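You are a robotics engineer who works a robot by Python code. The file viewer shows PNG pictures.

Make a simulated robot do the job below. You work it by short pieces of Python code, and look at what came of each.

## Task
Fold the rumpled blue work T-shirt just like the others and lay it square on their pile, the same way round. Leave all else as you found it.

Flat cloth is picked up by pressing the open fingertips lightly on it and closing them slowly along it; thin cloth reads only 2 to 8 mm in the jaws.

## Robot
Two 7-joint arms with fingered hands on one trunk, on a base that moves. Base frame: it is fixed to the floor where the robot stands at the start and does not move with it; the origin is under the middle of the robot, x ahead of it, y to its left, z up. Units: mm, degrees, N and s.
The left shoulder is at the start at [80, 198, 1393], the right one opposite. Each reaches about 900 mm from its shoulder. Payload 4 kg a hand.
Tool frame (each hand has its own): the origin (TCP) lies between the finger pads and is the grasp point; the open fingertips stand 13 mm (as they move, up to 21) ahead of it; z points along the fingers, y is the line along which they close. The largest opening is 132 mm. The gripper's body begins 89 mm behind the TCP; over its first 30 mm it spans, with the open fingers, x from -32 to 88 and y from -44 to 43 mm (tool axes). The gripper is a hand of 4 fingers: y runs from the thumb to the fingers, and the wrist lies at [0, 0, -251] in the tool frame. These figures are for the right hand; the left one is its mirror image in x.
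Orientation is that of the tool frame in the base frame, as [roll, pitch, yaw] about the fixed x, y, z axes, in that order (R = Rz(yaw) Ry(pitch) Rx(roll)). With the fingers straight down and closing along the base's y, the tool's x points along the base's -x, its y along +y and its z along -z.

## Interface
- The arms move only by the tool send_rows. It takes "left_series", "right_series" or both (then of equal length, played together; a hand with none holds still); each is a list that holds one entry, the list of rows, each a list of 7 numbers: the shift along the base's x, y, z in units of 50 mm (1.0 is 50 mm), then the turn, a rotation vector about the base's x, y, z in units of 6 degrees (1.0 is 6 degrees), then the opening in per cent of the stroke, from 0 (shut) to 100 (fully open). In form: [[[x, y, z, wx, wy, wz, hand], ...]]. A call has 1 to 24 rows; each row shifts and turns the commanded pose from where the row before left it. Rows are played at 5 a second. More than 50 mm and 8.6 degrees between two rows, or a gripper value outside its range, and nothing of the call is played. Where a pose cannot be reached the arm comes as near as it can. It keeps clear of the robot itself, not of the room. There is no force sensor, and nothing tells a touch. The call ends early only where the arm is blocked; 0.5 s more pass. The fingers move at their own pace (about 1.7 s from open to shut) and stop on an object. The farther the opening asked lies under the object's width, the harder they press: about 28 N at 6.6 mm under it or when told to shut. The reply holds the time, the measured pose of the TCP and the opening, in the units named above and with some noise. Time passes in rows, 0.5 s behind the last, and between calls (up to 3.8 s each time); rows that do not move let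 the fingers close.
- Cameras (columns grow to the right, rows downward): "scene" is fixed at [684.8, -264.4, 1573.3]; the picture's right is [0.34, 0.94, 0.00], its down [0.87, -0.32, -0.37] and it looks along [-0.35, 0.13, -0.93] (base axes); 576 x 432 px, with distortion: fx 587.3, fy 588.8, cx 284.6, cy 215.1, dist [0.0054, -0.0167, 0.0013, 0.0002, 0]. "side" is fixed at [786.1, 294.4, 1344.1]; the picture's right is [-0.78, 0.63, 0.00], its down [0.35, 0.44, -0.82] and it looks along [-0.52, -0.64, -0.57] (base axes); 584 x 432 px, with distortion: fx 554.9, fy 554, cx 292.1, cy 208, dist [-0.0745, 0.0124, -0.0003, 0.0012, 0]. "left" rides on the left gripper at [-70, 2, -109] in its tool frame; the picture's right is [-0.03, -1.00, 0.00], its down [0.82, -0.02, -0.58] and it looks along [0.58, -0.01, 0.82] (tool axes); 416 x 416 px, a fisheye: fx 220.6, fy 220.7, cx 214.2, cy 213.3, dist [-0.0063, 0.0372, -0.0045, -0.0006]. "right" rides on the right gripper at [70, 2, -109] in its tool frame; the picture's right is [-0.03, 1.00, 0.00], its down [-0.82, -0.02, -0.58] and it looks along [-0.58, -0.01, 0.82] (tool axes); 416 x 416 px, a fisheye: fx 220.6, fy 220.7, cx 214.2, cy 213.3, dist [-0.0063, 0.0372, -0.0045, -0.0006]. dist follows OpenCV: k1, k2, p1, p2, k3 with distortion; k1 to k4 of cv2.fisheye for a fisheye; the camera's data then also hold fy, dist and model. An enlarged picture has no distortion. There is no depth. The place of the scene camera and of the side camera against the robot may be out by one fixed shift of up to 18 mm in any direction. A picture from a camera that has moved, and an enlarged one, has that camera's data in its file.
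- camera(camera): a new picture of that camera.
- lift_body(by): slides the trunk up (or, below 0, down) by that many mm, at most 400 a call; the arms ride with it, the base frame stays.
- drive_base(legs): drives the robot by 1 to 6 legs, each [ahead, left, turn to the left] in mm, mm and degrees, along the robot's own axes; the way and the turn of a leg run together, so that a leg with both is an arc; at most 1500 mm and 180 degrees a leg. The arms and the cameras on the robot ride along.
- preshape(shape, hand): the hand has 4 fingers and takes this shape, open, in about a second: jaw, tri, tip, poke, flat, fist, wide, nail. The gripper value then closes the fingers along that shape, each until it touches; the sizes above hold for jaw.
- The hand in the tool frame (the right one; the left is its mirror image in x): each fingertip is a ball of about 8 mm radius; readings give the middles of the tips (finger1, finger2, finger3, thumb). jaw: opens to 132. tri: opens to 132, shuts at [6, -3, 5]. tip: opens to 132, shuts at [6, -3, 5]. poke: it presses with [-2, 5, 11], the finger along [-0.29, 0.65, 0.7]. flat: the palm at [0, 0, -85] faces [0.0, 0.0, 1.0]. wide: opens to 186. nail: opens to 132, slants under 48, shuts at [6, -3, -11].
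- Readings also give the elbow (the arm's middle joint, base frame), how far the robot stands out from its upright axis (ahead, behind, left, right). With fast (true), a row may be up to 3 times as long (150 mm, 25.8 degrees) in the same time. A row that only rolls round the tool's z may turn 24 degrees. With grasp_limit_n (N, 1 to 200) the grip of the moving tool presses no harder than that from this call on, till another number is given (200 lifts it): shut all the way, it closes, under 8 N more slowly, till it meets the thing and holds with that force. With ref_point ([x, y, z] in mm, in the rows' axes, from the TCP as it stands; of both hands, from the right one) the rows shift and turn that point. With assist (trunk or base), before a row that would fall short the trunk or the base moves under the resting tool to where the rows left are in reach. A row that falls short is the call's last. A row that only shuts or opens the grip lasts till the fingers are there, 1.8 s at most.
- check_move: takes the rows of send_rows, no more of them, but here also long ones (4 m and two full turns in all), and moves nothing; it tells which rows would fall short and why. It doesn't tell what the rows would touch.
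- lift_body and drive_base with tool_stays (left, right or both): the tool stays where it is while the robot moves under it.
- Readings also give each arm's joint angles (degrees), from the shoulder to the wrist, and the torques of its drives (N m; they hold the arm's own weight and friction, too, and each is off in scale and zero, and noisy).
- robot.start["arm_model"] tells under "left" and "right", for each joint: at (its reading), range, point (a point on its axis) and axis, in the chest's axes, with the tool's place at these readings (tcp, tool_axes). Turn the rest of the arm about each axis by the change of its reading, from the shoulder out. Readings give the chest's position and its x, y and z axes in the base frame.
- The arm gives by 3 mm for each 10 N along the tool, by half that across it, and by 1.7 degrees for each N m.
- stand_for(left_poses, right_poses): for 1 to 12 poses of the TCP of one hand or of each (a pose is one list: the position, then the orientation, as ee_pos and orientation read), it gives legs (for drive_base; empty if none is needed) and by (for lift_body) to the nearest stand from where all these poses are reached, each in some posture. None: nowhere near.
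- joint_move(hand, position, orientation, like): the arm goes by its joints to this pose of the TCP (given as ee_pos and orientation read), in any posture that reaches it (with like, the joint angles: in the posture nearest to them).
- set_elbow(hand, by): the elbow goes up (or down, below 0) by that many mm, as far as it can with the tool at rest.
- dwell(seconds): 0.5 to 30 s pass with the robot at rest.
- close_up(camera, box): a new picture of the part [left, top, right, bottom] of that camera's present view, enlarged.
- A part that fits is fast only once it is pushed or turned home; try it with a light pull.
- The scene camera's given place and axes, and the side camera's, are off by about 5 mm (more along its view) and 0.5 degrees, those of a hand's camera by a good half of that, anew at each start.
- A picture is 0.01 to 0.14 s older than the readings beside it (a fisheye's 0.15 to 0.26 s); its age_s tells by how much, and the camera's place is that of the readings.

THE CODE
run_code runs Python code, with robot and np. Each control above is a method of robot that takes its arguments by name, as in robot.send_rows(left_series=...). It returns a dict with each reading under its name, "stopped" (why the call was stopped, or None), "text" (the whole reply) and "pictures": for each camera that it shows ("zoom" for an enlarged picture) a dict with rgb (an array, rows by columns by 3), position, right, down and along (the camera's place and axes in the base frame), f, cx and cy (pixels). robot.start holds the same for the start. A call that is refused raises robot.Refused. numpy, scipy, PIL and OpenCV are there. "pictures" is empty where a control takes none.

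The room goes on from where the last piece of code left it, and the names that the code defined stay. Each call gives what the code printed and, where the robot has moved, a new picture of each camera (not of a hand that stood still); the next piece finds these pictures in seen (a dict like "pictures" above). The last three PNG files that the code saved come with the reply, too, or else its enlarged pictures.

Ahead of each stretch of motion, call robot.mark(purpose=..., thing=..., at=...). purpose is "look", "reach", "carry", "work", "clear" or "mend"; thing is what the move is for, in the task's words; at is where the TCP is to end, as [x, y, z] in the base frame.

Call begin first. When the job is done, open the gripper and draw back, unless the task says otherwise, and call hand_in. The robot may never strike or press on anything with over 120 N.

Request:
begin()

```text
The code runs in /workdir/runs/start0.
clock: 0.0
left_ee_pos: [385.2, 53.4, 943.7]
left_orientation: [-179.9, -0.1, 180.0]
left_grip_width: 131.9
left_shape: jaw
left_fingertips: [[-19.3, 73.8, 4.9], [18.3, 74.3, 5.0], [17.5, -74.7, 5.3], [-17.4, -74.1, 4.7]]
left_joint angles: [-25.2, -27.0, 57.0, 81.7, 121.6, 145.8, -123.2]
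left_joint torques: [0.13, 9.16, 17.11, 4.63, -0.11, -0.03, -0.04]
left_elbow: [115.7, 181.4, 1116.9]
right_ee_pos: [331.8, -317.1, 976.6]
right_orientation: [180.0, 0.0, 180.0]
right_grip_width: 131.8
right_shape: jaw
right_fingertips: [[17.8, 73.6, 5.0], [-17.9, 74.1, 5.8], [-18.3, -73.7, 5.0], [17.9, -74.3, 4.8]]
right_joint angles: [25.4, -42.3, 66.0, 92.0, 113.3, 155.7, -2.1]
right_joint torques: [0.54, 3.33, 10.37, 6.36, -0.06, -0.02, -0.01]
right_elbow: [69.2, -192.4, 1129.4]
trunk travel left (down, up): [-803.0, 37.0]
robot x, y, heading: [-2.9, -0.9, -0.1]
stands out: [480.0, 275.0, 304.0, 400.0]
chest position: [1.1, -0.3, 1394.4]
chest axes: [[1.0, 0.0, -0.001], [0.0, 1.0, 0.0004], [0.001, -0.0004, 1.0]]
at 0 s; pictures: scene, right, left, side
```

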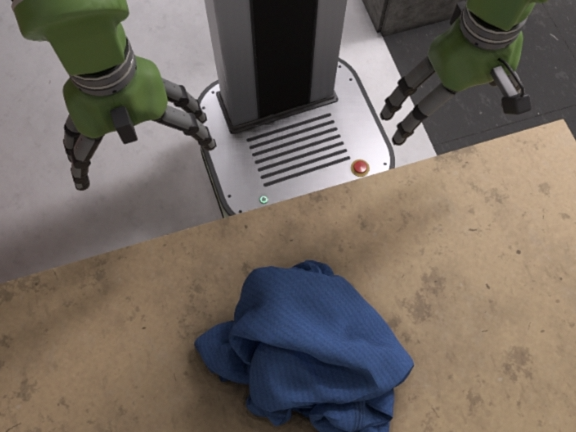

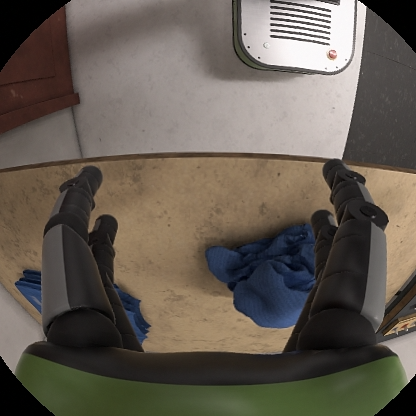

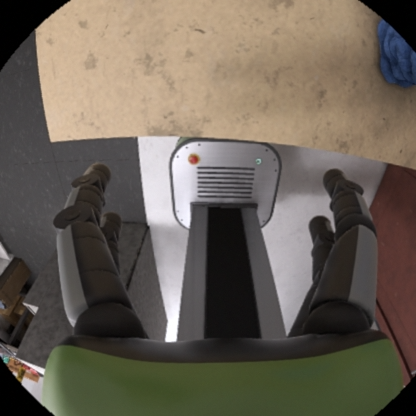

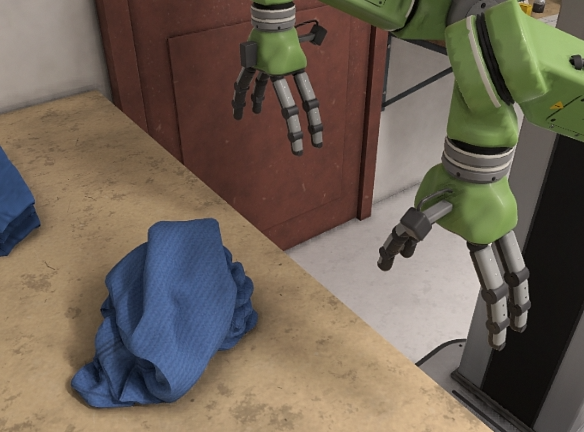

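```python
import cv2, json
from PIL import Image
s=robot.start
print(s.keys())
for k,p in s['pictures'].items():
    print(k,{a:(b if a!='rgb' else b.shape) for a,b in p.items()})
print(s['arm_model'])
def save(p,name,sc=2):
    im=Image.fromarray(p['rgb']); im=im.resize((im.width*sc,im.height*sc),Image.LANCZOS); im.save(name)
save(s['pictures']['right'],'r.png',3)
save(s['pictures']['side'],'side.png',2)
save(s['pictures']['scene'],'scene.png',2)
```

```text
dict_keys(['stopped', 'text', 'clock', 'left_ee_pos', 'left_orientation', 'left_grip_width', 'left_shape', 'left_fingertips', 'left_joint angles', 'left_joint torques', 'left_elbow', 'right_ee_pos', 'right_orientation', 'right_grip_width', 'right_shape', 'right_fingertips', 'right_joint angles', 'right_joint torques', 'right_elbow', 'trunk travel left (down, up)', 'robot x, y, heading', 'stands out', 'chest position', 'chest axes', 'pictures', 'arm_model'])
scene {'position': array([ 684.8, -264.4, 1573.3]), 'right': array([0.3445, 0.9388, 0.    ]), 'down': array([ 0.8717, -0.3199, -0.3712]), 'along': array([-0.3485,  0.1279, -0.9285]), 'f': 587.3, 'cx': 284.6, 'cy': 215.1, 'fy': 588.8, 'dist': array([ 0.0054, -0.0167,  0.0013,  0.0002,  0.    ]), 'model': 'radial', 'age_s': 0.044, 'rgb': (432, 576, 3)}
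right {'position': array([ 261.7, -314.5, 1086.2]), 'right': array([ 2.460e-02,  9.997e-01, -7.000e-04]), 'down': array([ 0.8164, -0.0196,  0.5772]), 'along': array([ 0.577 , -0.0148, -0.8165]), 'f': 220.6, 'cx': 214.2, 'cy': 213.3, 'fy': 220.7, 'dist': array([-0.0063,  0.0372, -0.0045, -0.0006]), 'model': 'fisheye', 'age_s': 0.2, 'rgb': (416, 416, 3)}
left {'position': array([ 455.7,   55.9, 1052.5]), 'right': array([ 0.0258, -0.9997, -0.0011]), 'down': array([-0.8155, -0.0217,  0.5782]), 'along': array([-0.5781, -0.014 , -0.8158]), 'f': 220.6, 'cx': 214.2, 'cy': 213.3, 'fy': 220.7, 'dist': array([-0.0063,  0.0372, -0.0045, -0.0006]), 'model': 'fisheye', 'age_s': 0.211, 'rgb': (416, 416, 3)}
side {'position': array([ 786.1,  294.4, 1344.1]), 'right': array([-0.7788,  0.6273,  0.    ]), 'down': array([ 0.355 ,  0.4407, -0.8245]), 'along': array([-0.5172, -0.6421, -0.5659]), 'f': 554.9, 'cx': 292.1, 'cy': 208.0, 'fy': 554.0, 'dist': array([-0.0745,  0.0124, -0.0003,  0.0012,  0.    ]), 'model': 'radial', 'age_s': 0.013, 'rgb': (432, 584, 3)}
{'left': {'at': [-25.2, -26.99, 56.99, 81.73, 121.59, 145.8, -123.21], 'range': [[-107.0, 107.0], [-66.0, 124.0], [-26.0, 95.0], [2.0, 147.0], [-164.0, 164.0], [-164.0, 164.0], [-172.0, 172.0]], 'point': [[78.5, 198.2, 100.2], [78.6, 198.2, 0.1], [9.8, 230.5, -149.6], [114.1, 181.4, -276.9], [208.2, 137.1, -274.1], [382.5, 55.1, -197.1], [382.6, 55.1, -267.1]], 'axis': [[-0.001, 0.0004, 1.0], [-0.4258, -0.9048, 0.0], [-0.4258, -0.9048, 0.0], [-0.4258, -0.9048, 0.0], [-0.8402, 0.3954, -0.3711], [-0.4748, 0.7248, 0.4993], [-0.0011, 0.0005, 1.0]], 'slides': [False, False, False, False, False, False, False], 'tcp': [382.8, 55.0, -448.5], 'tool_axes': [[-1.0, 0.0, -0.0011], [0.0, 1.0, -0.0005], [0.0011, -0.0005, -1.0]]}, 'right': {'at': [25.39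, -42.33, 65.99, 92.04, 113.29, 155.71, -2.1], 'range': [[-107.0, 107.0], [-66.0, 124.0], [-26.0, 95.0], [2.0, 147.0], [-164.0, 164.0], [-164.0, 164.0], [-172.0, 172.0]], 'point': [[78.5, -196.9, 100.4], [78.6, -196.9, 0.3], [-23.5, -148.5, -124.0], [67.4, -191.6, -263.2], [160.9, -236.0, -253.2], [329.8, -316.1, -163.1], [329.8, -316.2, -233.1]], 'axis': [[0.001, -0.0004, -1.0], [-0.4288, -0.9034, 0.0], [-0.4288, -0.9034, 0.0], [-0.4288, -0.9034, 0.0], [0.8136, -0.3862, 0.4346], [0.866, -0.0321, -0.499], [0.0014, -0.0004, -1.0]], 'slides': [False, False, False, False, False, False, False], 'tcp': [330.1, -316.2, -414.4], 'tool_axes': [[-1.0, 0.0002, -0.0014], [0.0002, 1.0, -0.0004], [0.0014, -0.0004, -1.0]]}}
at 0 s; pictures: r.png, side.png, scene.png
```

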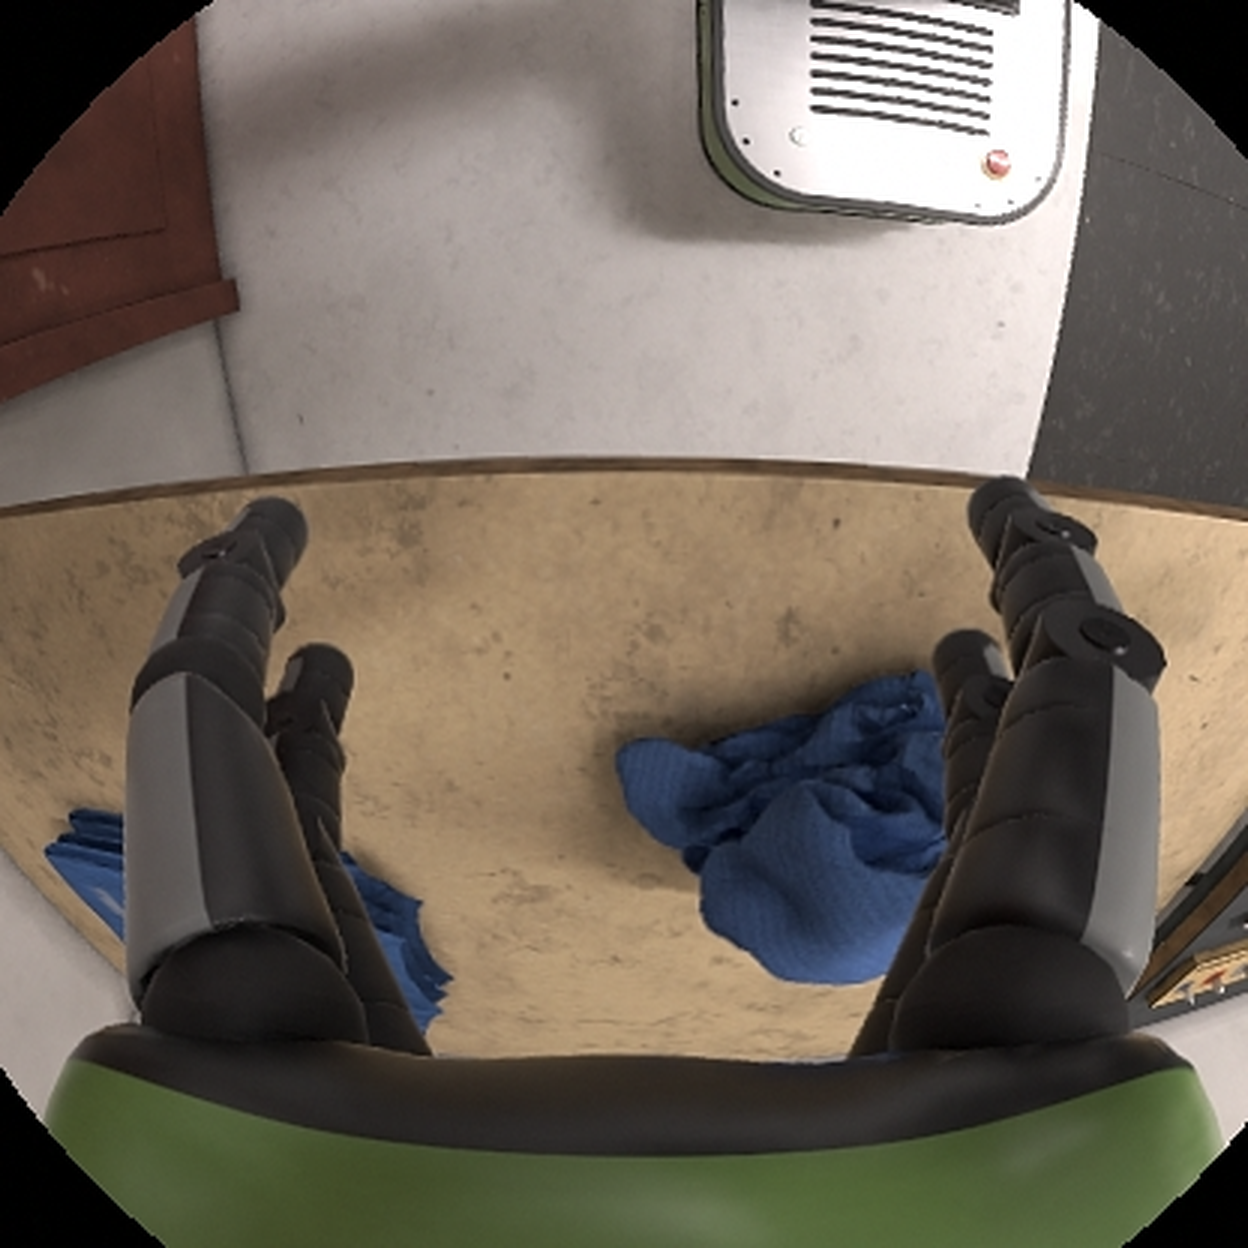

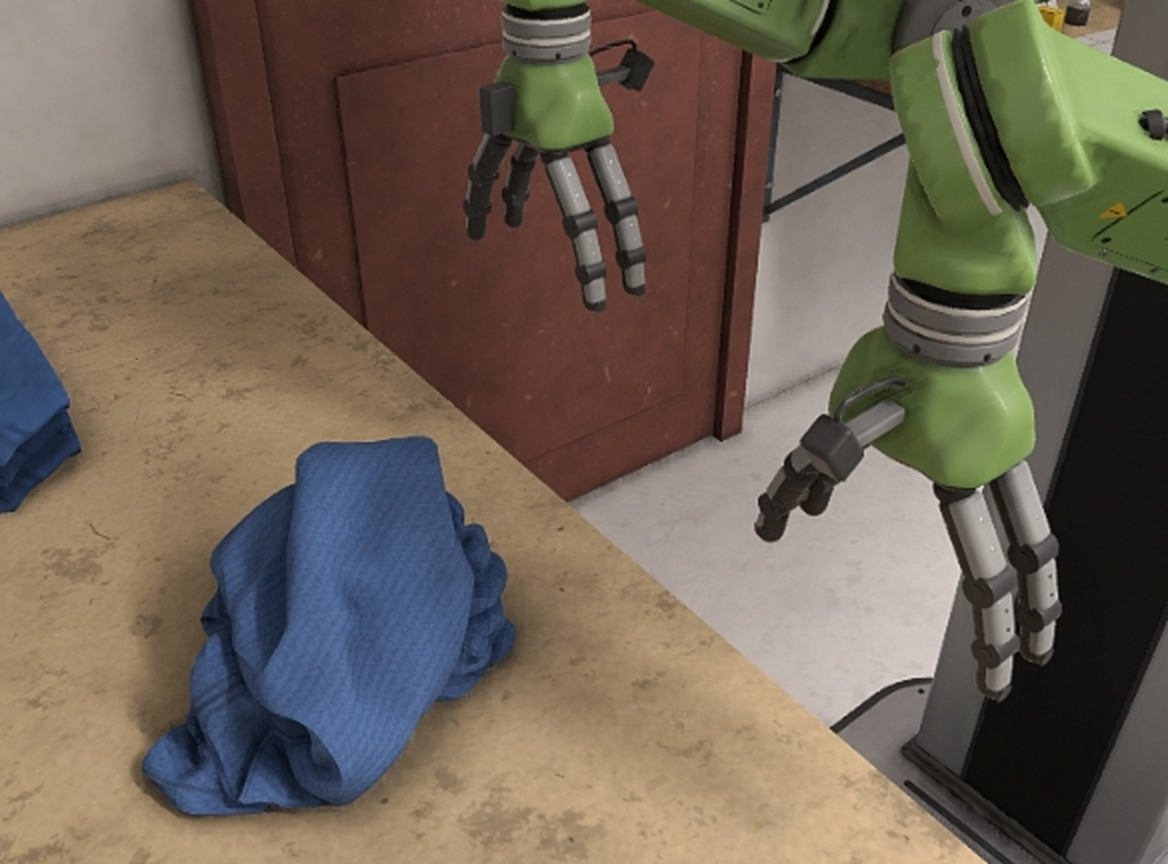

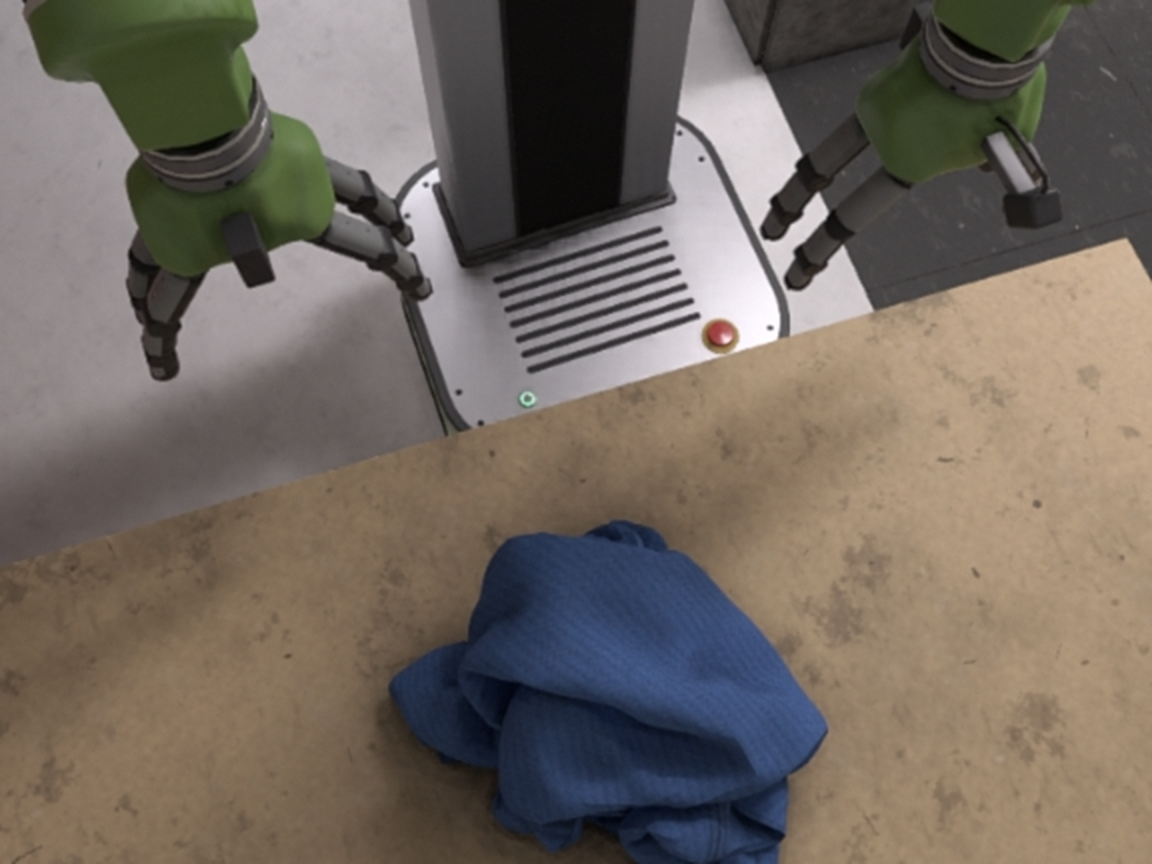

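```python
from scipy.spatial.transform import Rotation as Rot
def Rm(p): return np.array([p['right'],p['down'],p['along']],float)
def Kmat(p): return np.array([[p['f'],0,p['cx']],[0,p.get('fy',p['f']),p['cy']],[0,0,1.]])
def ray(p,uv):
    uv=np.array(uv,float).reshape(-1,1,2)
    m=p.get('model',None)
    if m=='fisheye':
        K=Kmat(p); xd=(uv[:,0,0]-K[0,2])/K[0,0]; yd=(uv[:,0,1]-K[1,2])/K[1,1]
        td=np.hypot(xd,yd); th=td.copy(); k=p['dist']
        for i in range(20):
            f=th*(1+k[0]*th**2+k[1]*th**4+k[2]*th**6+k[3]*th**8)-td
            df=1+3*k[0]*th**2+5*k[1]*th**4+7*k[2]*th**6+9*k[3]*th**8
            th=th-f/df
        sc=np.sin(th)/np.maximum(td,1e-9)
        d=np.stack([xd*sc,yd*sc,np.cos(th)],1)
    else:
        dist=p.get('dist',None)
        if dist is None: dist=np.zeros(5)
        n=cv2.undistortPoints(uv,Kmat(p),np.array(dist,float))[:,0]
        d=np.c_[n,np.ones(len(n))]
    d=d@Rm(p); return d/np.linalg.norm(d,axis=1,keepdims=True)
def onz(p,uv,z):
    d=ray(p,uv); o=np.array(p['position'],float); t=(z-o[2])/d[:,2]; r=o+d*t[:,None]
    return r[0] if np.ndim(uv)==1 else r
def proj(p,P):
    one=np.ndim(P)==1
    P=np.array(P,float).reshape(-1,3); c=(P-np.array(p['position']))@Rm(p).T
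    K=Kmat(p)
    if p.get('model')=='fisheye':
        r=np.hypot(c[:,0],c[:,1]); th=np.arctan2(r,c[:,2]); k=p['dist']
        td=th*(1+k[0]*th**2+k[1]*th**4+k[2]*th**6+k[3]*th**8)
        td=np.where(th>1.6,1e3,td)
        x=c[:,0]/np.maximum(r,1e-9)*td; y=c[:,1]/np.maximum(r,1e-9)*td
    else:
        z=np.where(c[:,2]>1,c[:,2],1e-3)
        x=c[:,0]/z; y=c[:,1]/z
        d=p.get('dist',None)
        if d is not None:
            r2=x*x+y*y; big=r2>1.2; f=1+d[0]*r2+d[1]*r2**2+d[4]*r2**3
            x2=x*f+2*d[2]*x*y+d[3]*(r2+2*x*x); y2=y*f+d[2]*(r2+2*y*y)+2*d[3]*x*y
            x=np.where(big,1e3,x2); y=np.where(big,1e3,y2)
    uv=np.stack([K[0,0]*x+K[0,2],K[1,1]*y+K[1,2]],1)
    return uv[0] if one else uv
def tri(*obs):
    A=np.zeros((3,3)); b=np.zeros(3); L=[]
    for p,uv in obs:
        d=ray(p,uv)[0]; o=np.array(p['position'],float); M=np.eye(3)-np.outer(d,d); A+=M; b+=M@o; L.append((M,o))
    X=np.linalg.solve(A,b); return X.round(1),[round(float(np.linalg.norm(M@(X-o))),1) for M,o in L]
def ortho(p,z,x0,x1,y0,y1,res=1.0,grid=50,name=None):
    # top view: up = +x, left = +y
    xs=np.arange(x1,x0,-res); ys=np.arange(y1,y0,-res)
    X,Y=np.meshgrid(xs,ys,indexing='ij'); P=np.stack([X.ravel(),Y.ravel(),np.full(X.size,z)],1)
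    uv=proj(p,P).astype(np.float32); uv=np.clip(uv,-5000,5000)
    im=cv2.remap(np.ascontiguousarray(p['rgb']),uv[:,0].reshape(X.shape),uv[:,1].reshape(X.shape),cv2.INTER_CUBIC)
    if grid:
        ov=im.copy()
        for x in np.arange(np.ceil(x0/grid)*grid,x1,grid):
            r=int((x1-x)/res); cv2.line(ov,(0,r),(im.shape[1],r),(255,255,0),1)
        for y in np.arange(np.ceil(y0/grid)*grid,y1,grid):
            c=int((y1-y)/res); cv2.line(ov,(c,0),(c,im.shape[0]),(255,255,0),1)
        im=cv2.addWeighted(im,0.8,ov,0.2,0)
        for x in np.arange(np.ceil(x0/grid)*grid,x1,grid):
            r=int((x1-x)/res); cv2.putText(im,str(int(x)),(2,r-2),0,0.4,(255,255,255),1)
        for y in np.arange(np.ceil(y0/grid)*grid,y1,grid*(2 if grid/res<45 else 1)):
            c=int((y1-y)/res); cv2.putText(im,str(int(y)),(c+2,12),0,0.4,(255,255,255),1)
    if name: Image.fromarray(im).save(name)
    return im
P0=s['pictures']
z1=robot.close_up(camera='side',box=[0,100,146,280])
z2=robot.close_up(camera='scene',box=[180,240,430,432])
z3=robot.close_up(camera='side',box=[50,200,280,420])
print({a:(b if a!='rgb' else b.shape) for a,b in z1['pictures']['zoom'].items()})
```

```text
{'position': array([ 786.1,  294.4, 1344.1]), 'right': array([-0.7788,  0.6273,  0.    ]), 'down': array([ 0.355 ,  0.4407, -0.8245]), 'along': array([-0.5172, -0.6421, -0.5659]), 'f': 1310.7, 'cx': 740.5, 'cy': 261.7, 'age_s': 0.013, 'rgb': (436, 584, 3)}
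at 0 s; pictures: 002_zoom.png, 003_zoom.png, 004_zoom.png
```

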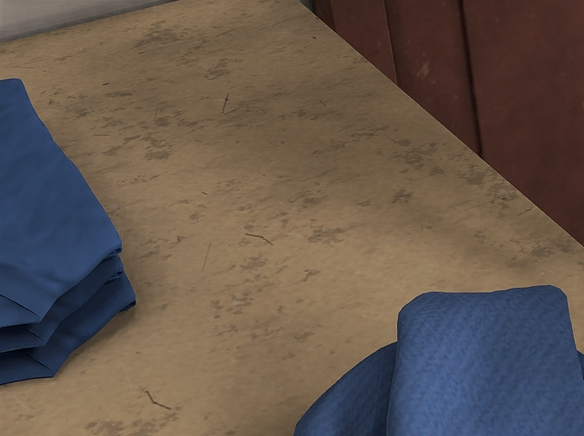

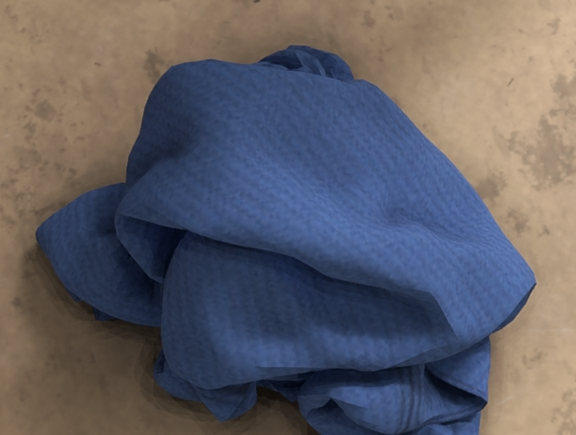

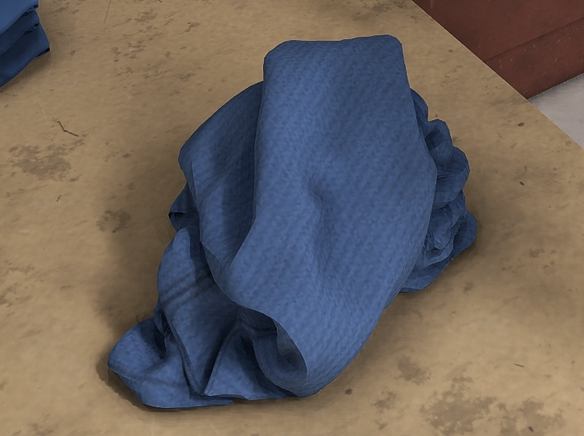

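```python
sc,sd,pr,pl=P0['scene'],P0['side'],P0['right'],P0['left']
for z in [650,700,720,740,760,780,800]:
    a=onz(sc,[(0,284),(200,224),(563,119.5)],z); b=onz(sd,[(100,92),(285,250),(490,432)],z); c=onz(pl,[(50,141),(150,136.5),(300,147)],z)
    print(z,a[:,:2].round().tolist(),b[:,:2].round().tolist(),c[:,:2].round().tolist())
print(tri((sc,(563,119.5)),(pl,(50,141))))
```

```text
650 [[292.0, -610.0], [304.0, -276.0], [337.0, 400.0]] [[220.0, -1402.0], [256.0, -387.0], [285.0, 117.0]] [[356.0, 416.0], [346.0, 176.0], [335.0, -116.0]]
700 [[313.0, -592.0], [325.0, -276.0], [356.0, 364.0]] [[260.0, -1280.0], [294.0, -338.0], [321.0, 130.0]] [[369.0, 372.0], [360.0, 161.0], [350.0, -95.0]]
720 [[322.0, -584.0], [333.0, -276.0], [363.0, 350.0]] [[277.0, -1231.0], [309.0, -318.0], [336.0, 135.0]] [[374.0, 354.0], [365.0, 155.0], [356.0, -86.0]]
740 [[330.0, -577.0], [341.0, -275.0], [371.0, 335.0]] [[293.0, -1182.0], [324.0, -298.0], [350.0, 140.0]] [[379.0, 336.0], [371.0, 149.0], [362.0, -78.0]]
760 [[339.0, -569.0], [350.0, -275.0], [378.0, 321.0]] [[309.0, -1133.0], [340.0, -279.0], [365.0, 145.0]] [[383.0, 318.0], [376.0, 143.0], [368.0, -69.0]]
780 [[347.0, -562.0], [358.0, -275.0], [386.0, 307.0]] [[326.0, -1084.0], [355.0, -259.0], [379.0, 150.0]] [[388.0, 300.0], [381.0, 137.0], [374.0, -61.0]]
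800 [[356.0, -554.0], [366.0, -274.0], [393.0, 292.0]] [[342.0, -1035.0], [370.0, -240.0], [394.0, 155.0]] [[393.0, 282.0], [387.0, 131.0], [380.0, -52.0]]
(array([383.6, 313. , 768.2]), [2.4, 2.4])
at 0 s; pictures: none, as the robot has not moved
```

```python
ZT=765
a=ortho(sc,ZT,250,900,-700,400,1.0,name='o1.png')
b=ortho(sd,ZT,250,900,-700,400,1.0,name='o2.png')
c=ortho(pr,ZT,250,1300,-1300,500,1.6,grid=100,name='o3.png')
```

```text
at 0 s; pictures: o1.png, o2.png, o3.png
```

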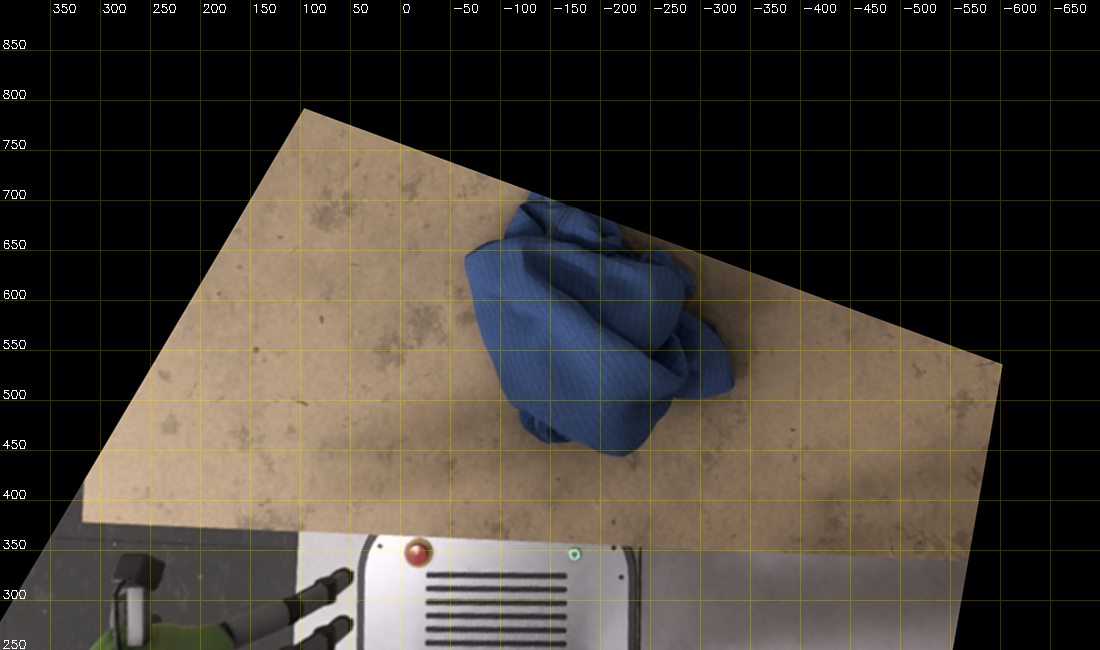

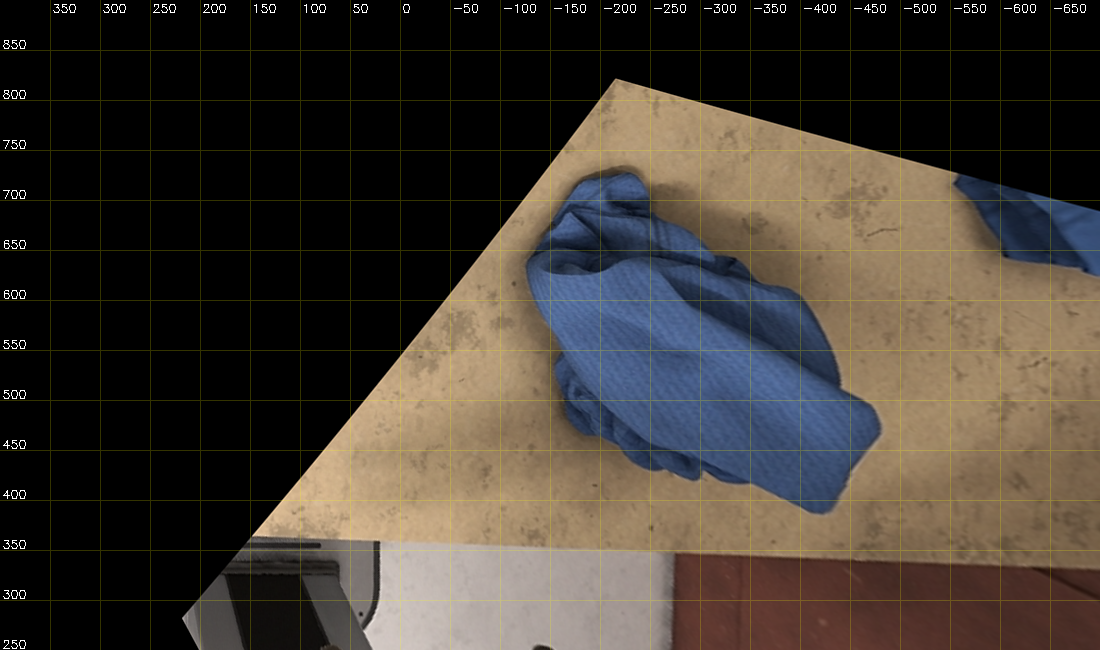

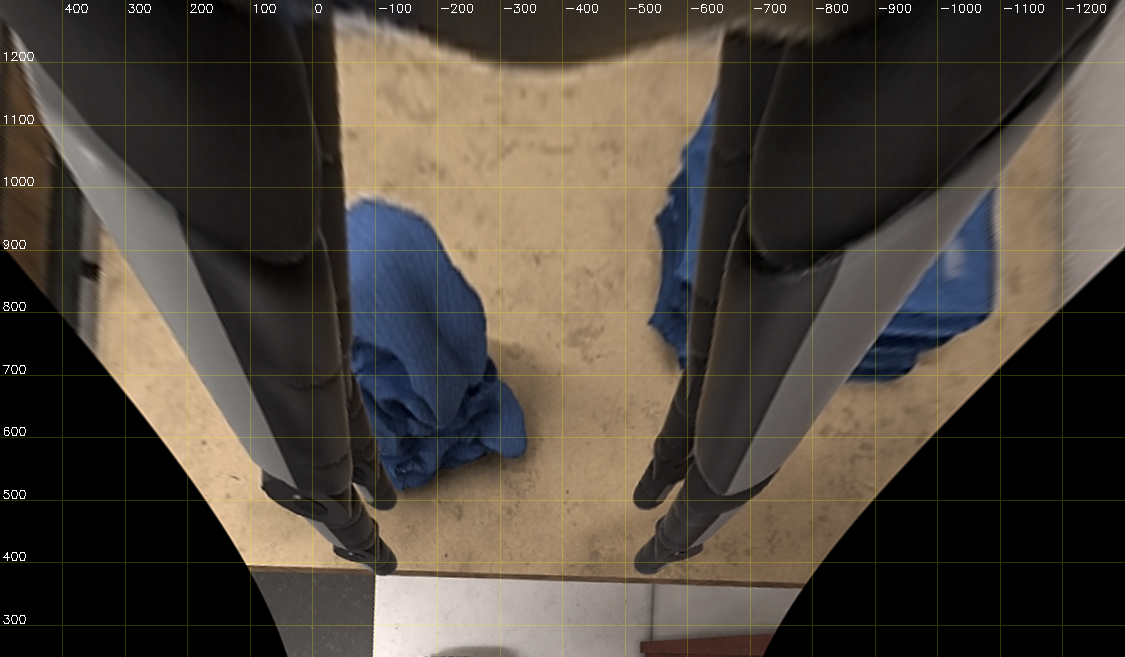

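```python
def hp(im):
    g=cv2.cvtColor(im,cv2.COLOR_RGB2GRAY).astype(np.float32)
    return cv2.GaussianBlur(g,(0,0),1.5)-cv2.GaussianBlur(g,(0,0),8)
def shiftbetween(p,q,z,x0,x1,y0,y1,m=40):
    a=hp(ortho(p,z,x0,x1,y0,y1,1,0)); b=hp(ortho(q,z,x0-m,x1+m,y0-m,y1+m,1,0))
    r=cv2.matchTemplate(b,a,cv2.TM_CCOEFF_NORMED); _,mx,_,loc=cv2.minMaxLoc(r)
    return round(mx,2),(m-loc[1],m-loc[0])  # q - p in x,y
for z in [790,800,810]:
    print(z,'sc-sd',shiftbetween(sc,sd,z,385,450,-100,20),shiftbetween(sc,sd,z,385,520,-560,-440),shiftbetween(sc,sd,z,480,580,-90,-20),
      'sc-r',shiftbetween(sc,pr,z,385,500,-450,-200),'sc-l',shiftbetween(sc,pl,z,410,560,-30,200), 'sd-r',shiftbetween(sd,pr,z,560,720,-520,-440))
```

```text
790 sc-sd (0.95, (1, -12)) (0.83, (3, -13)) (0.68, (1, -11)) sc-r (0.4, (15, -9)) sc-l (0.19, (6, -13)) sd-r (0.49, (20, -1))
800 sc-sd (0.92, (4, -3)) (0.87, (6, -1)) (0.78, (3, -2)) sc-r (0.49, (5, -10)) sc-l (0.2, (2, -9)) sd-r (0.45, (5, -10))
810 sc-sd (0.88, (8, 6)) (0.62, (9, 11)) (0.85, (6, 7)) sc-r (0.46, (-4, -10)) sc-l (0.17, (-1, -6)) sd-r (0.39, (-10, -18))
at 0 s; pictures: none, as the robot has not moved
```

```python
ZT=802
from scipy.spatial.transform import Slerp
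def RPY(o): return Rot.from_euler('xyz',o,degrees=True)
last=dict(s)
cmd={h:dict(p=np.array(s[h+'_ee_pos'],float),R=RPY(s[h+'_orientation']),g=100.) for h in('left','right')}
def sync(h=None):
    for k in ([h] if h else ['left','right']):
        cmd[k]['p']=np.array(last[k+'_ee_pos'],float); cmd[k]['R']=RPY(last[k+'_orientation'])
def tool(zdir,ydir):
    z=np.array(zdir,float); z/=np.linalg.norm(z); y=np.array(ydir,float); y-=z*(y@z); y/=np.linalg.norm(y)
    return Rot.from_matrix(np.stack([np.cross(y,z),y,z],1))
def eul(R): return R.as_euler('xyz',degrees=True).round(1).tolist()
def seg(p0,R0,g0,p1,R1,g1,n):
    out=[]; rv=(R1*R0.inv()).as_rotvec()
    for i in range(1,n+1):
        t=i/n; out.append((p0+(np.array(p1,float)-p0)*t,Rot.from_rotvec(rv*t)*R0,g0+(g1-g0)*t))
    return out
def need(p0,R0,p1,R1,v=45,w=8):
    return max(1,int(np.ceil(max(np.linalg.norm(np.array(p1)-p0)/v,np.degrees((R1*R0.inv()).magnitude())/w))))
def plan(steps):
    # steps: list of dict(left=(p,R,g), right=(p,R,g), v=, w=, n=); None keeps the value
    cur={h:(cmd[h]['p'].copy(),cmd[h]['R'],cmd[h]['g']) for h in cmd}; hands=[h for h in('left','right') if any(h in st for st in steps)]
    tr={h:[] for h in hands}
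    for st in steps:
        tg={}
        for h in hands:
            t=st.get(h,(None,None,None))
            tg[h]=(np.array(t[0],float) if t[0] is not None else cur[h][0],t[1] if t[1] is not None else cur[h][1],t[2] if t[2] is not None else cur[h][2])
        n=max([need(cur[h][0],cur[h][1],tg[h][0],tg[h][1],st.get('v',45),st.get('w',8)) for h in hands]+[st.get('n',1)])
        for h in hands:
            tr[h]+=seg(*cur[h],*tg[h],n); cur[h]=tg[h]
    return tr
def torows(tr):
    rows={}
    for h,T in tr.items():
        p,R=cmd[h]['p'],cmd[h]['R']; r=[]
        for q,Q,g in T:
            r.append([float(x) for x in list((q-p)/50)+list(np.degrees((Q*R.inv()).as_rotvec())/6)+[min(100,max(0,g))]]); p,R=q,Q
        rows[h]=r
    return rows
def show(r):
    for h in('left','right'):
        print(h,r[h+'_ee_pos'],r[h+'_orientation'],'w',r[h+'_grip_width'],'q',r[h+'_joint angles'],'elb',r[h+'_elbow'])
    print('base',r['robot x, y, heading'],'chest',r['chest position'],'t',r['clock'],'stopped',r['stopped'])
def check(steps):
    tr=plan(steps) if isinstance(steps,list) else steps
    rows=torows(tr); n=len(next(iter(rows.values())))
    if n>24:
        k=int(np.ceil(n/24)); idx=sorted(set(list(range(n-1,-1,-k))))
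        rows=torows({h:[T[i] for i in idx] for h,T in tr.items()})
    r=robot.check_move(**{h+'_series':[v] for h,v in rows.items()}); print(n,'rows:',r['text']); return r
def go(steps,quiet=False,**kw):
    global last
    tr=plan(steps) if isinstance(steps,list) else steps
    n=len(next(iter(tr.values()))); i=0
    while i<n:
        part={h:T[i:i+24] for h,T in tr.items()}
        rows=torows(part)
        r=robot.send_rows(**{h+'_series':[v] for h,v in rows.items()},**kw); last=r
        bad=bool(r['stopped'])
        for h,T in part.items():
            cmd[h].update(p=T[-1][0].copy(),R=T[-1][1],g=T[-1][2])
            e=np.linalg.norm(np.array(r[h+'_ee_pos'])-cmd[h]['p'])
            if e>15: bad=True; print('OFF',h,round(e,1))
        if bad:
            print(r['text']); sync(); return r
        i+=24
    if not quiet: show(r)
    return r
DOWN=RPY([180,0,180])
Rl=tool([0.05,-0.25,-1],[0.3,1,0])
check([dict(right=([480,-580,1130],Rl,100))])
```

```text
8 rows: every row is in reach
right fingertips at the last pose, as now bent (base frame): [[485.0, -507.0, 1109.0], [519.0, -518.0, 1113.0], [474.0, -655.0, 1145.0], [440.0, -645.0, 1141.0]]
at 0 s; pictures: scene, side
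```

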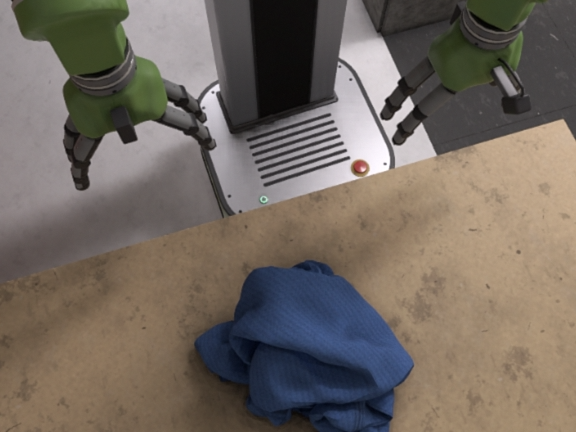

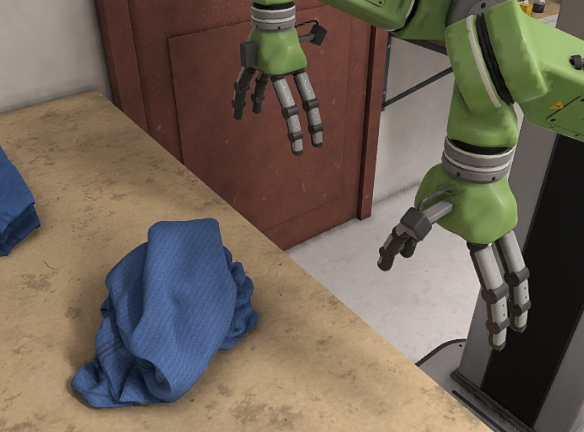

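```python
AM=s['arm_model']
def fk(h,q,chest=None,head=0):
    m=AM[h]; R=np.eye(3); t=np.zeros(3); pts=[]
    for i in range(7):
        a=np.array(m['axis'][i]); a=a/np.linalg.norm(a); c=np.array(m['point'][i])
        pts.append(R@c+t)
        Ri=Rot.from_rotvec(a*np.radians(q[i]-m['at'][i])).as_matrix()
        t=t+R@(c-Ri@c); R=R@Ri
    p=R@np.array(m['tcp'])+t; Q=R@np.array(m['tool_axes']).T
    ch=np.array(last['chest position'] if chest is None else chest); H=Rot.from_euler('z',head,degrees=True).as_matrix()
    return H@p+ch,Rot.from_matrix(H@Q),np.array(pts)@H.T+ch
for h in AM:
    p,Q,pts=fk(h,s[h+'_joint angles']); print(p.round(),eul(Q),np.linalg.norm(np.diff(pts,axis=0),axis=1).round())
Rl=tool([0.38,-0.27,-0.88],[0.25,1,0])
print(eul(Rl))
check([dict(right=([650,-600,1160],Rl,100))])
```

```text
[384.  55. 946.] [-180.0, 0.0, -180.0] [100. 168. 172. 104. 207.  70.]
[ 331. -317.  980.] [-180.0, 0.1, 180.0] [100. 168. 172. 104. 208.  70.]
[-170.2, 26.3, 166.0]
11 rows: every row is in reach
right fingertips at the last pose, as now bent (base frame): [[658.0, -527.0, 1138.0], [690.0, -535.0, 1154.0], [643.0, -674.0, 1177.0], [612.0, -666.0, 1161.0]]
at 0 s; pictures: scene, side
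```

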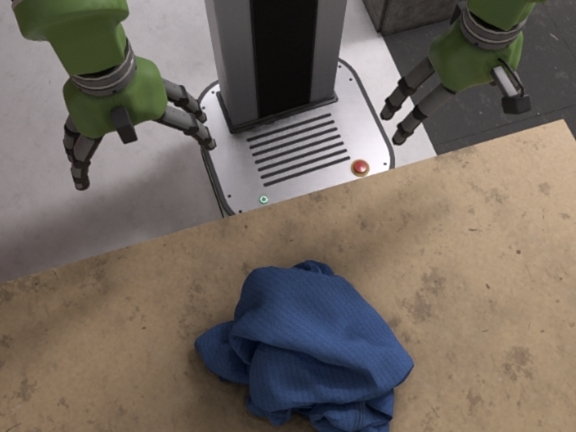

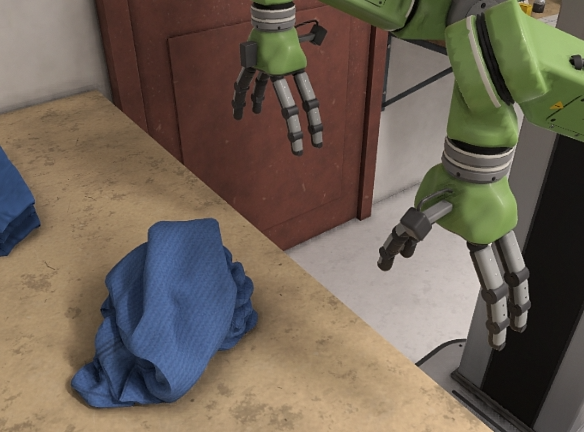

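```python
robot.mark(purpose='look',thing='the pile of folded T-shirts',at=[650,-600,1160])
r=go([dict(right=([650,-600,1160],Rl,100))])
PL=robot.camera(camera='right')['pictures']['right']
save(PL,'r.png',3)
```

```text
left [385.4, 52.5, 943.1] [180.0, -0.1, 180.0] w 131.9 q [-25.3, -25.9, 54.4, 83.4, 121.3, 146.2, -123.5] elb [116.2, 181.5, 1114.3]
right [650.2, -599.7, 1161.0] [-170.4, 26.0, 165.8] w 131.8 q [35.2, 46.8, 26.4, 46.2, 143.5, 111.7, 34.7] elb [321.5, -367.6, 1267.1]
base [-2.9, -0.9, -0.1] chest [4.2, -2.1, 1397.2] t 3.3 stopped None
at 3 s; pictures: scene, right, side, r.png
```

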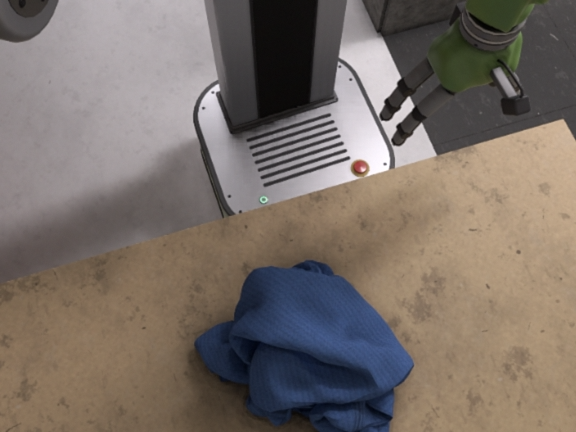

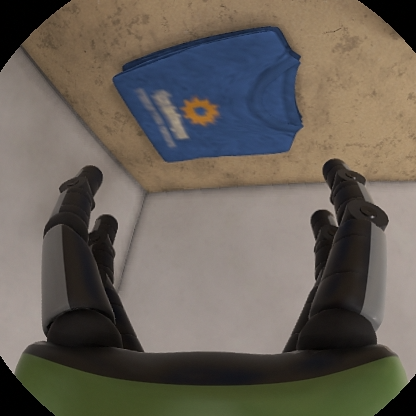

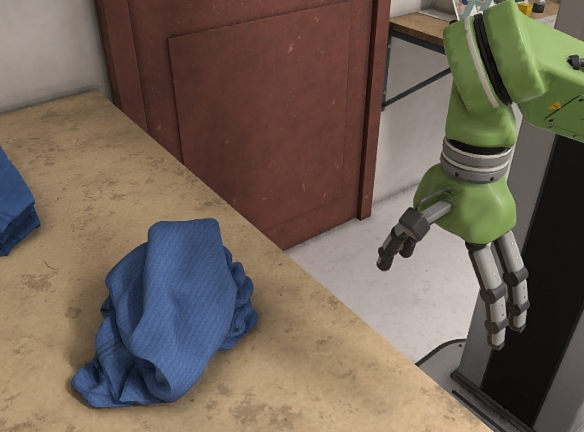

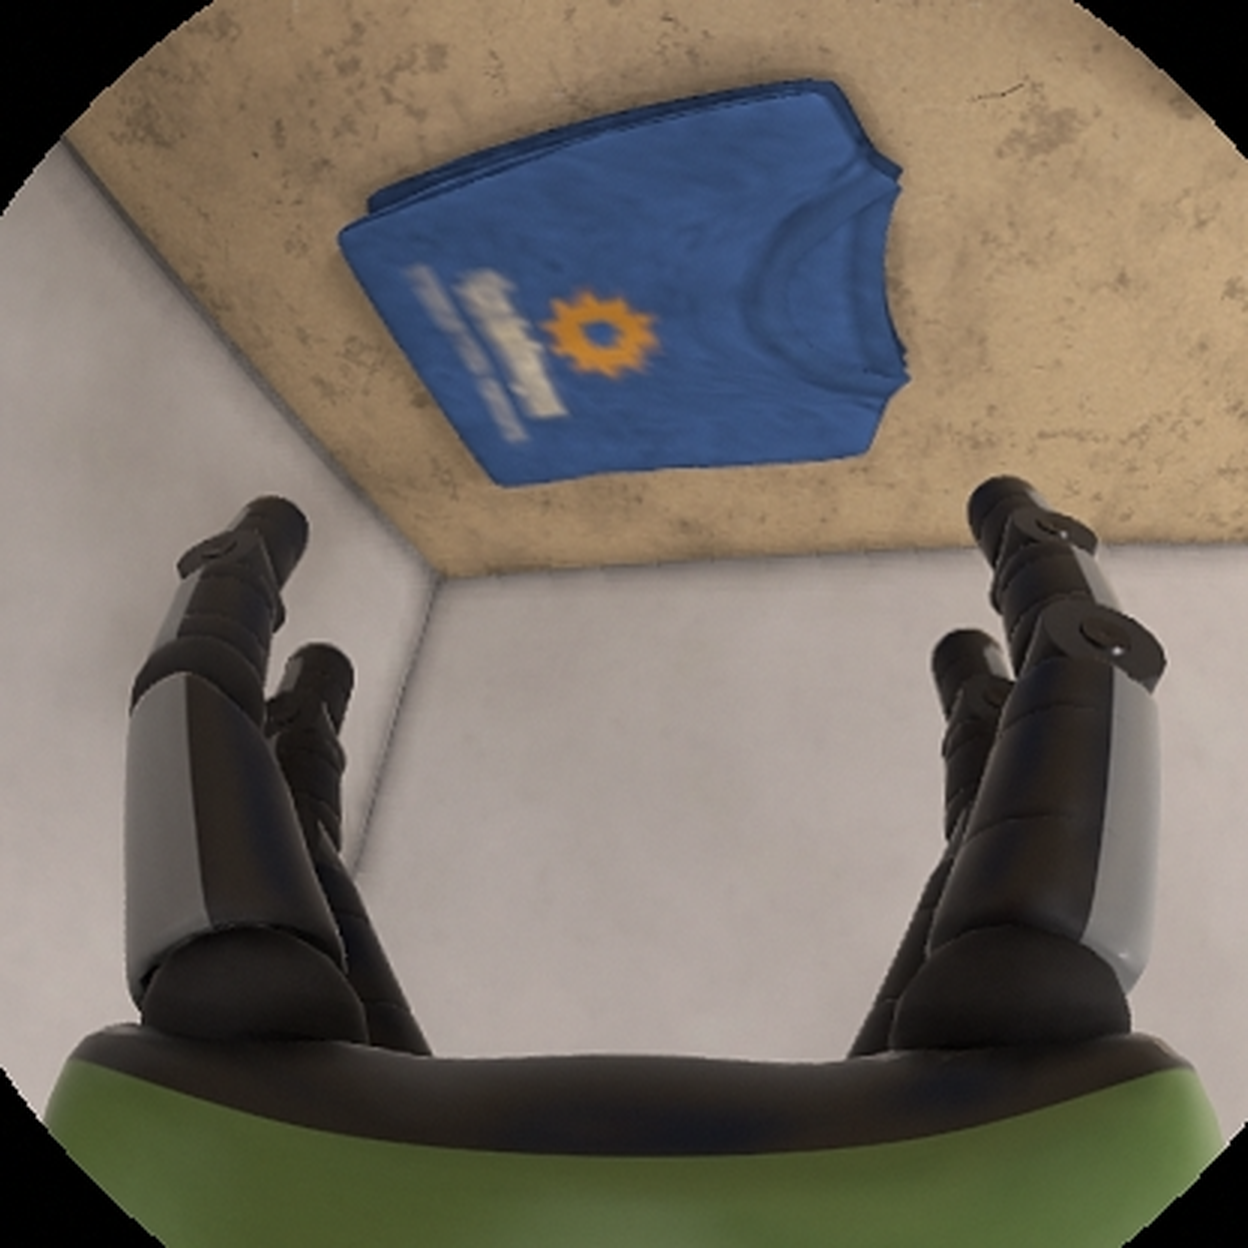

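```python
ZP=robot.close_up(camera='right',box=[100,5,315,180])['pictures']['zoom']
print({a:(b if a!='rgb' else b.shape) for a,b in ZP.items()})
Z2=robot.close_up(camera='right',box=[235,15,315,135])['pictures']['zoom']
Z3=robot.close_up(camera='right',box=[105,25,190,95])['pictures']['zoom']
ZS=robot.close_up(camera='side',box=[0,180,97,270])['pictures']['zoom']
ortho(PL,ZT,450,1200,-1200,-200,1,name='o1.png')
im=np.hstack([cv2.resize(Z2['rgb'],(700,700)),cv2.resize(Z3['rgb'],(700,700))]); Image.fromarray(im).save('z.png')
im=np.hstack([cv2.resize(ZP['rgb'],(832,832)),cv2.resize(ZS['rgb'],(int(832*ZS['rgb'].shape[1]/ZS['rgb'].shape[0]),832))]); Image.fromarray(im).save('z2.png')
```

```text
{'position': array([ 549.2, -553.1, 1226.6]), 'right': array([ 0.3333,  0.9322, -0.1406]), 'down': array([ 0.4866, -0.0422,  0.8726]), 'along': array([ 0.8076, -0.3592, -0.4678]), 'f': 270.6, 'cx': 223.8, 'cy': 432.6, 'age_s': 0.203, 'rgb': (416, 416, 3)}
at 3 s; pictures: o1.png, z.png, z2.png
```

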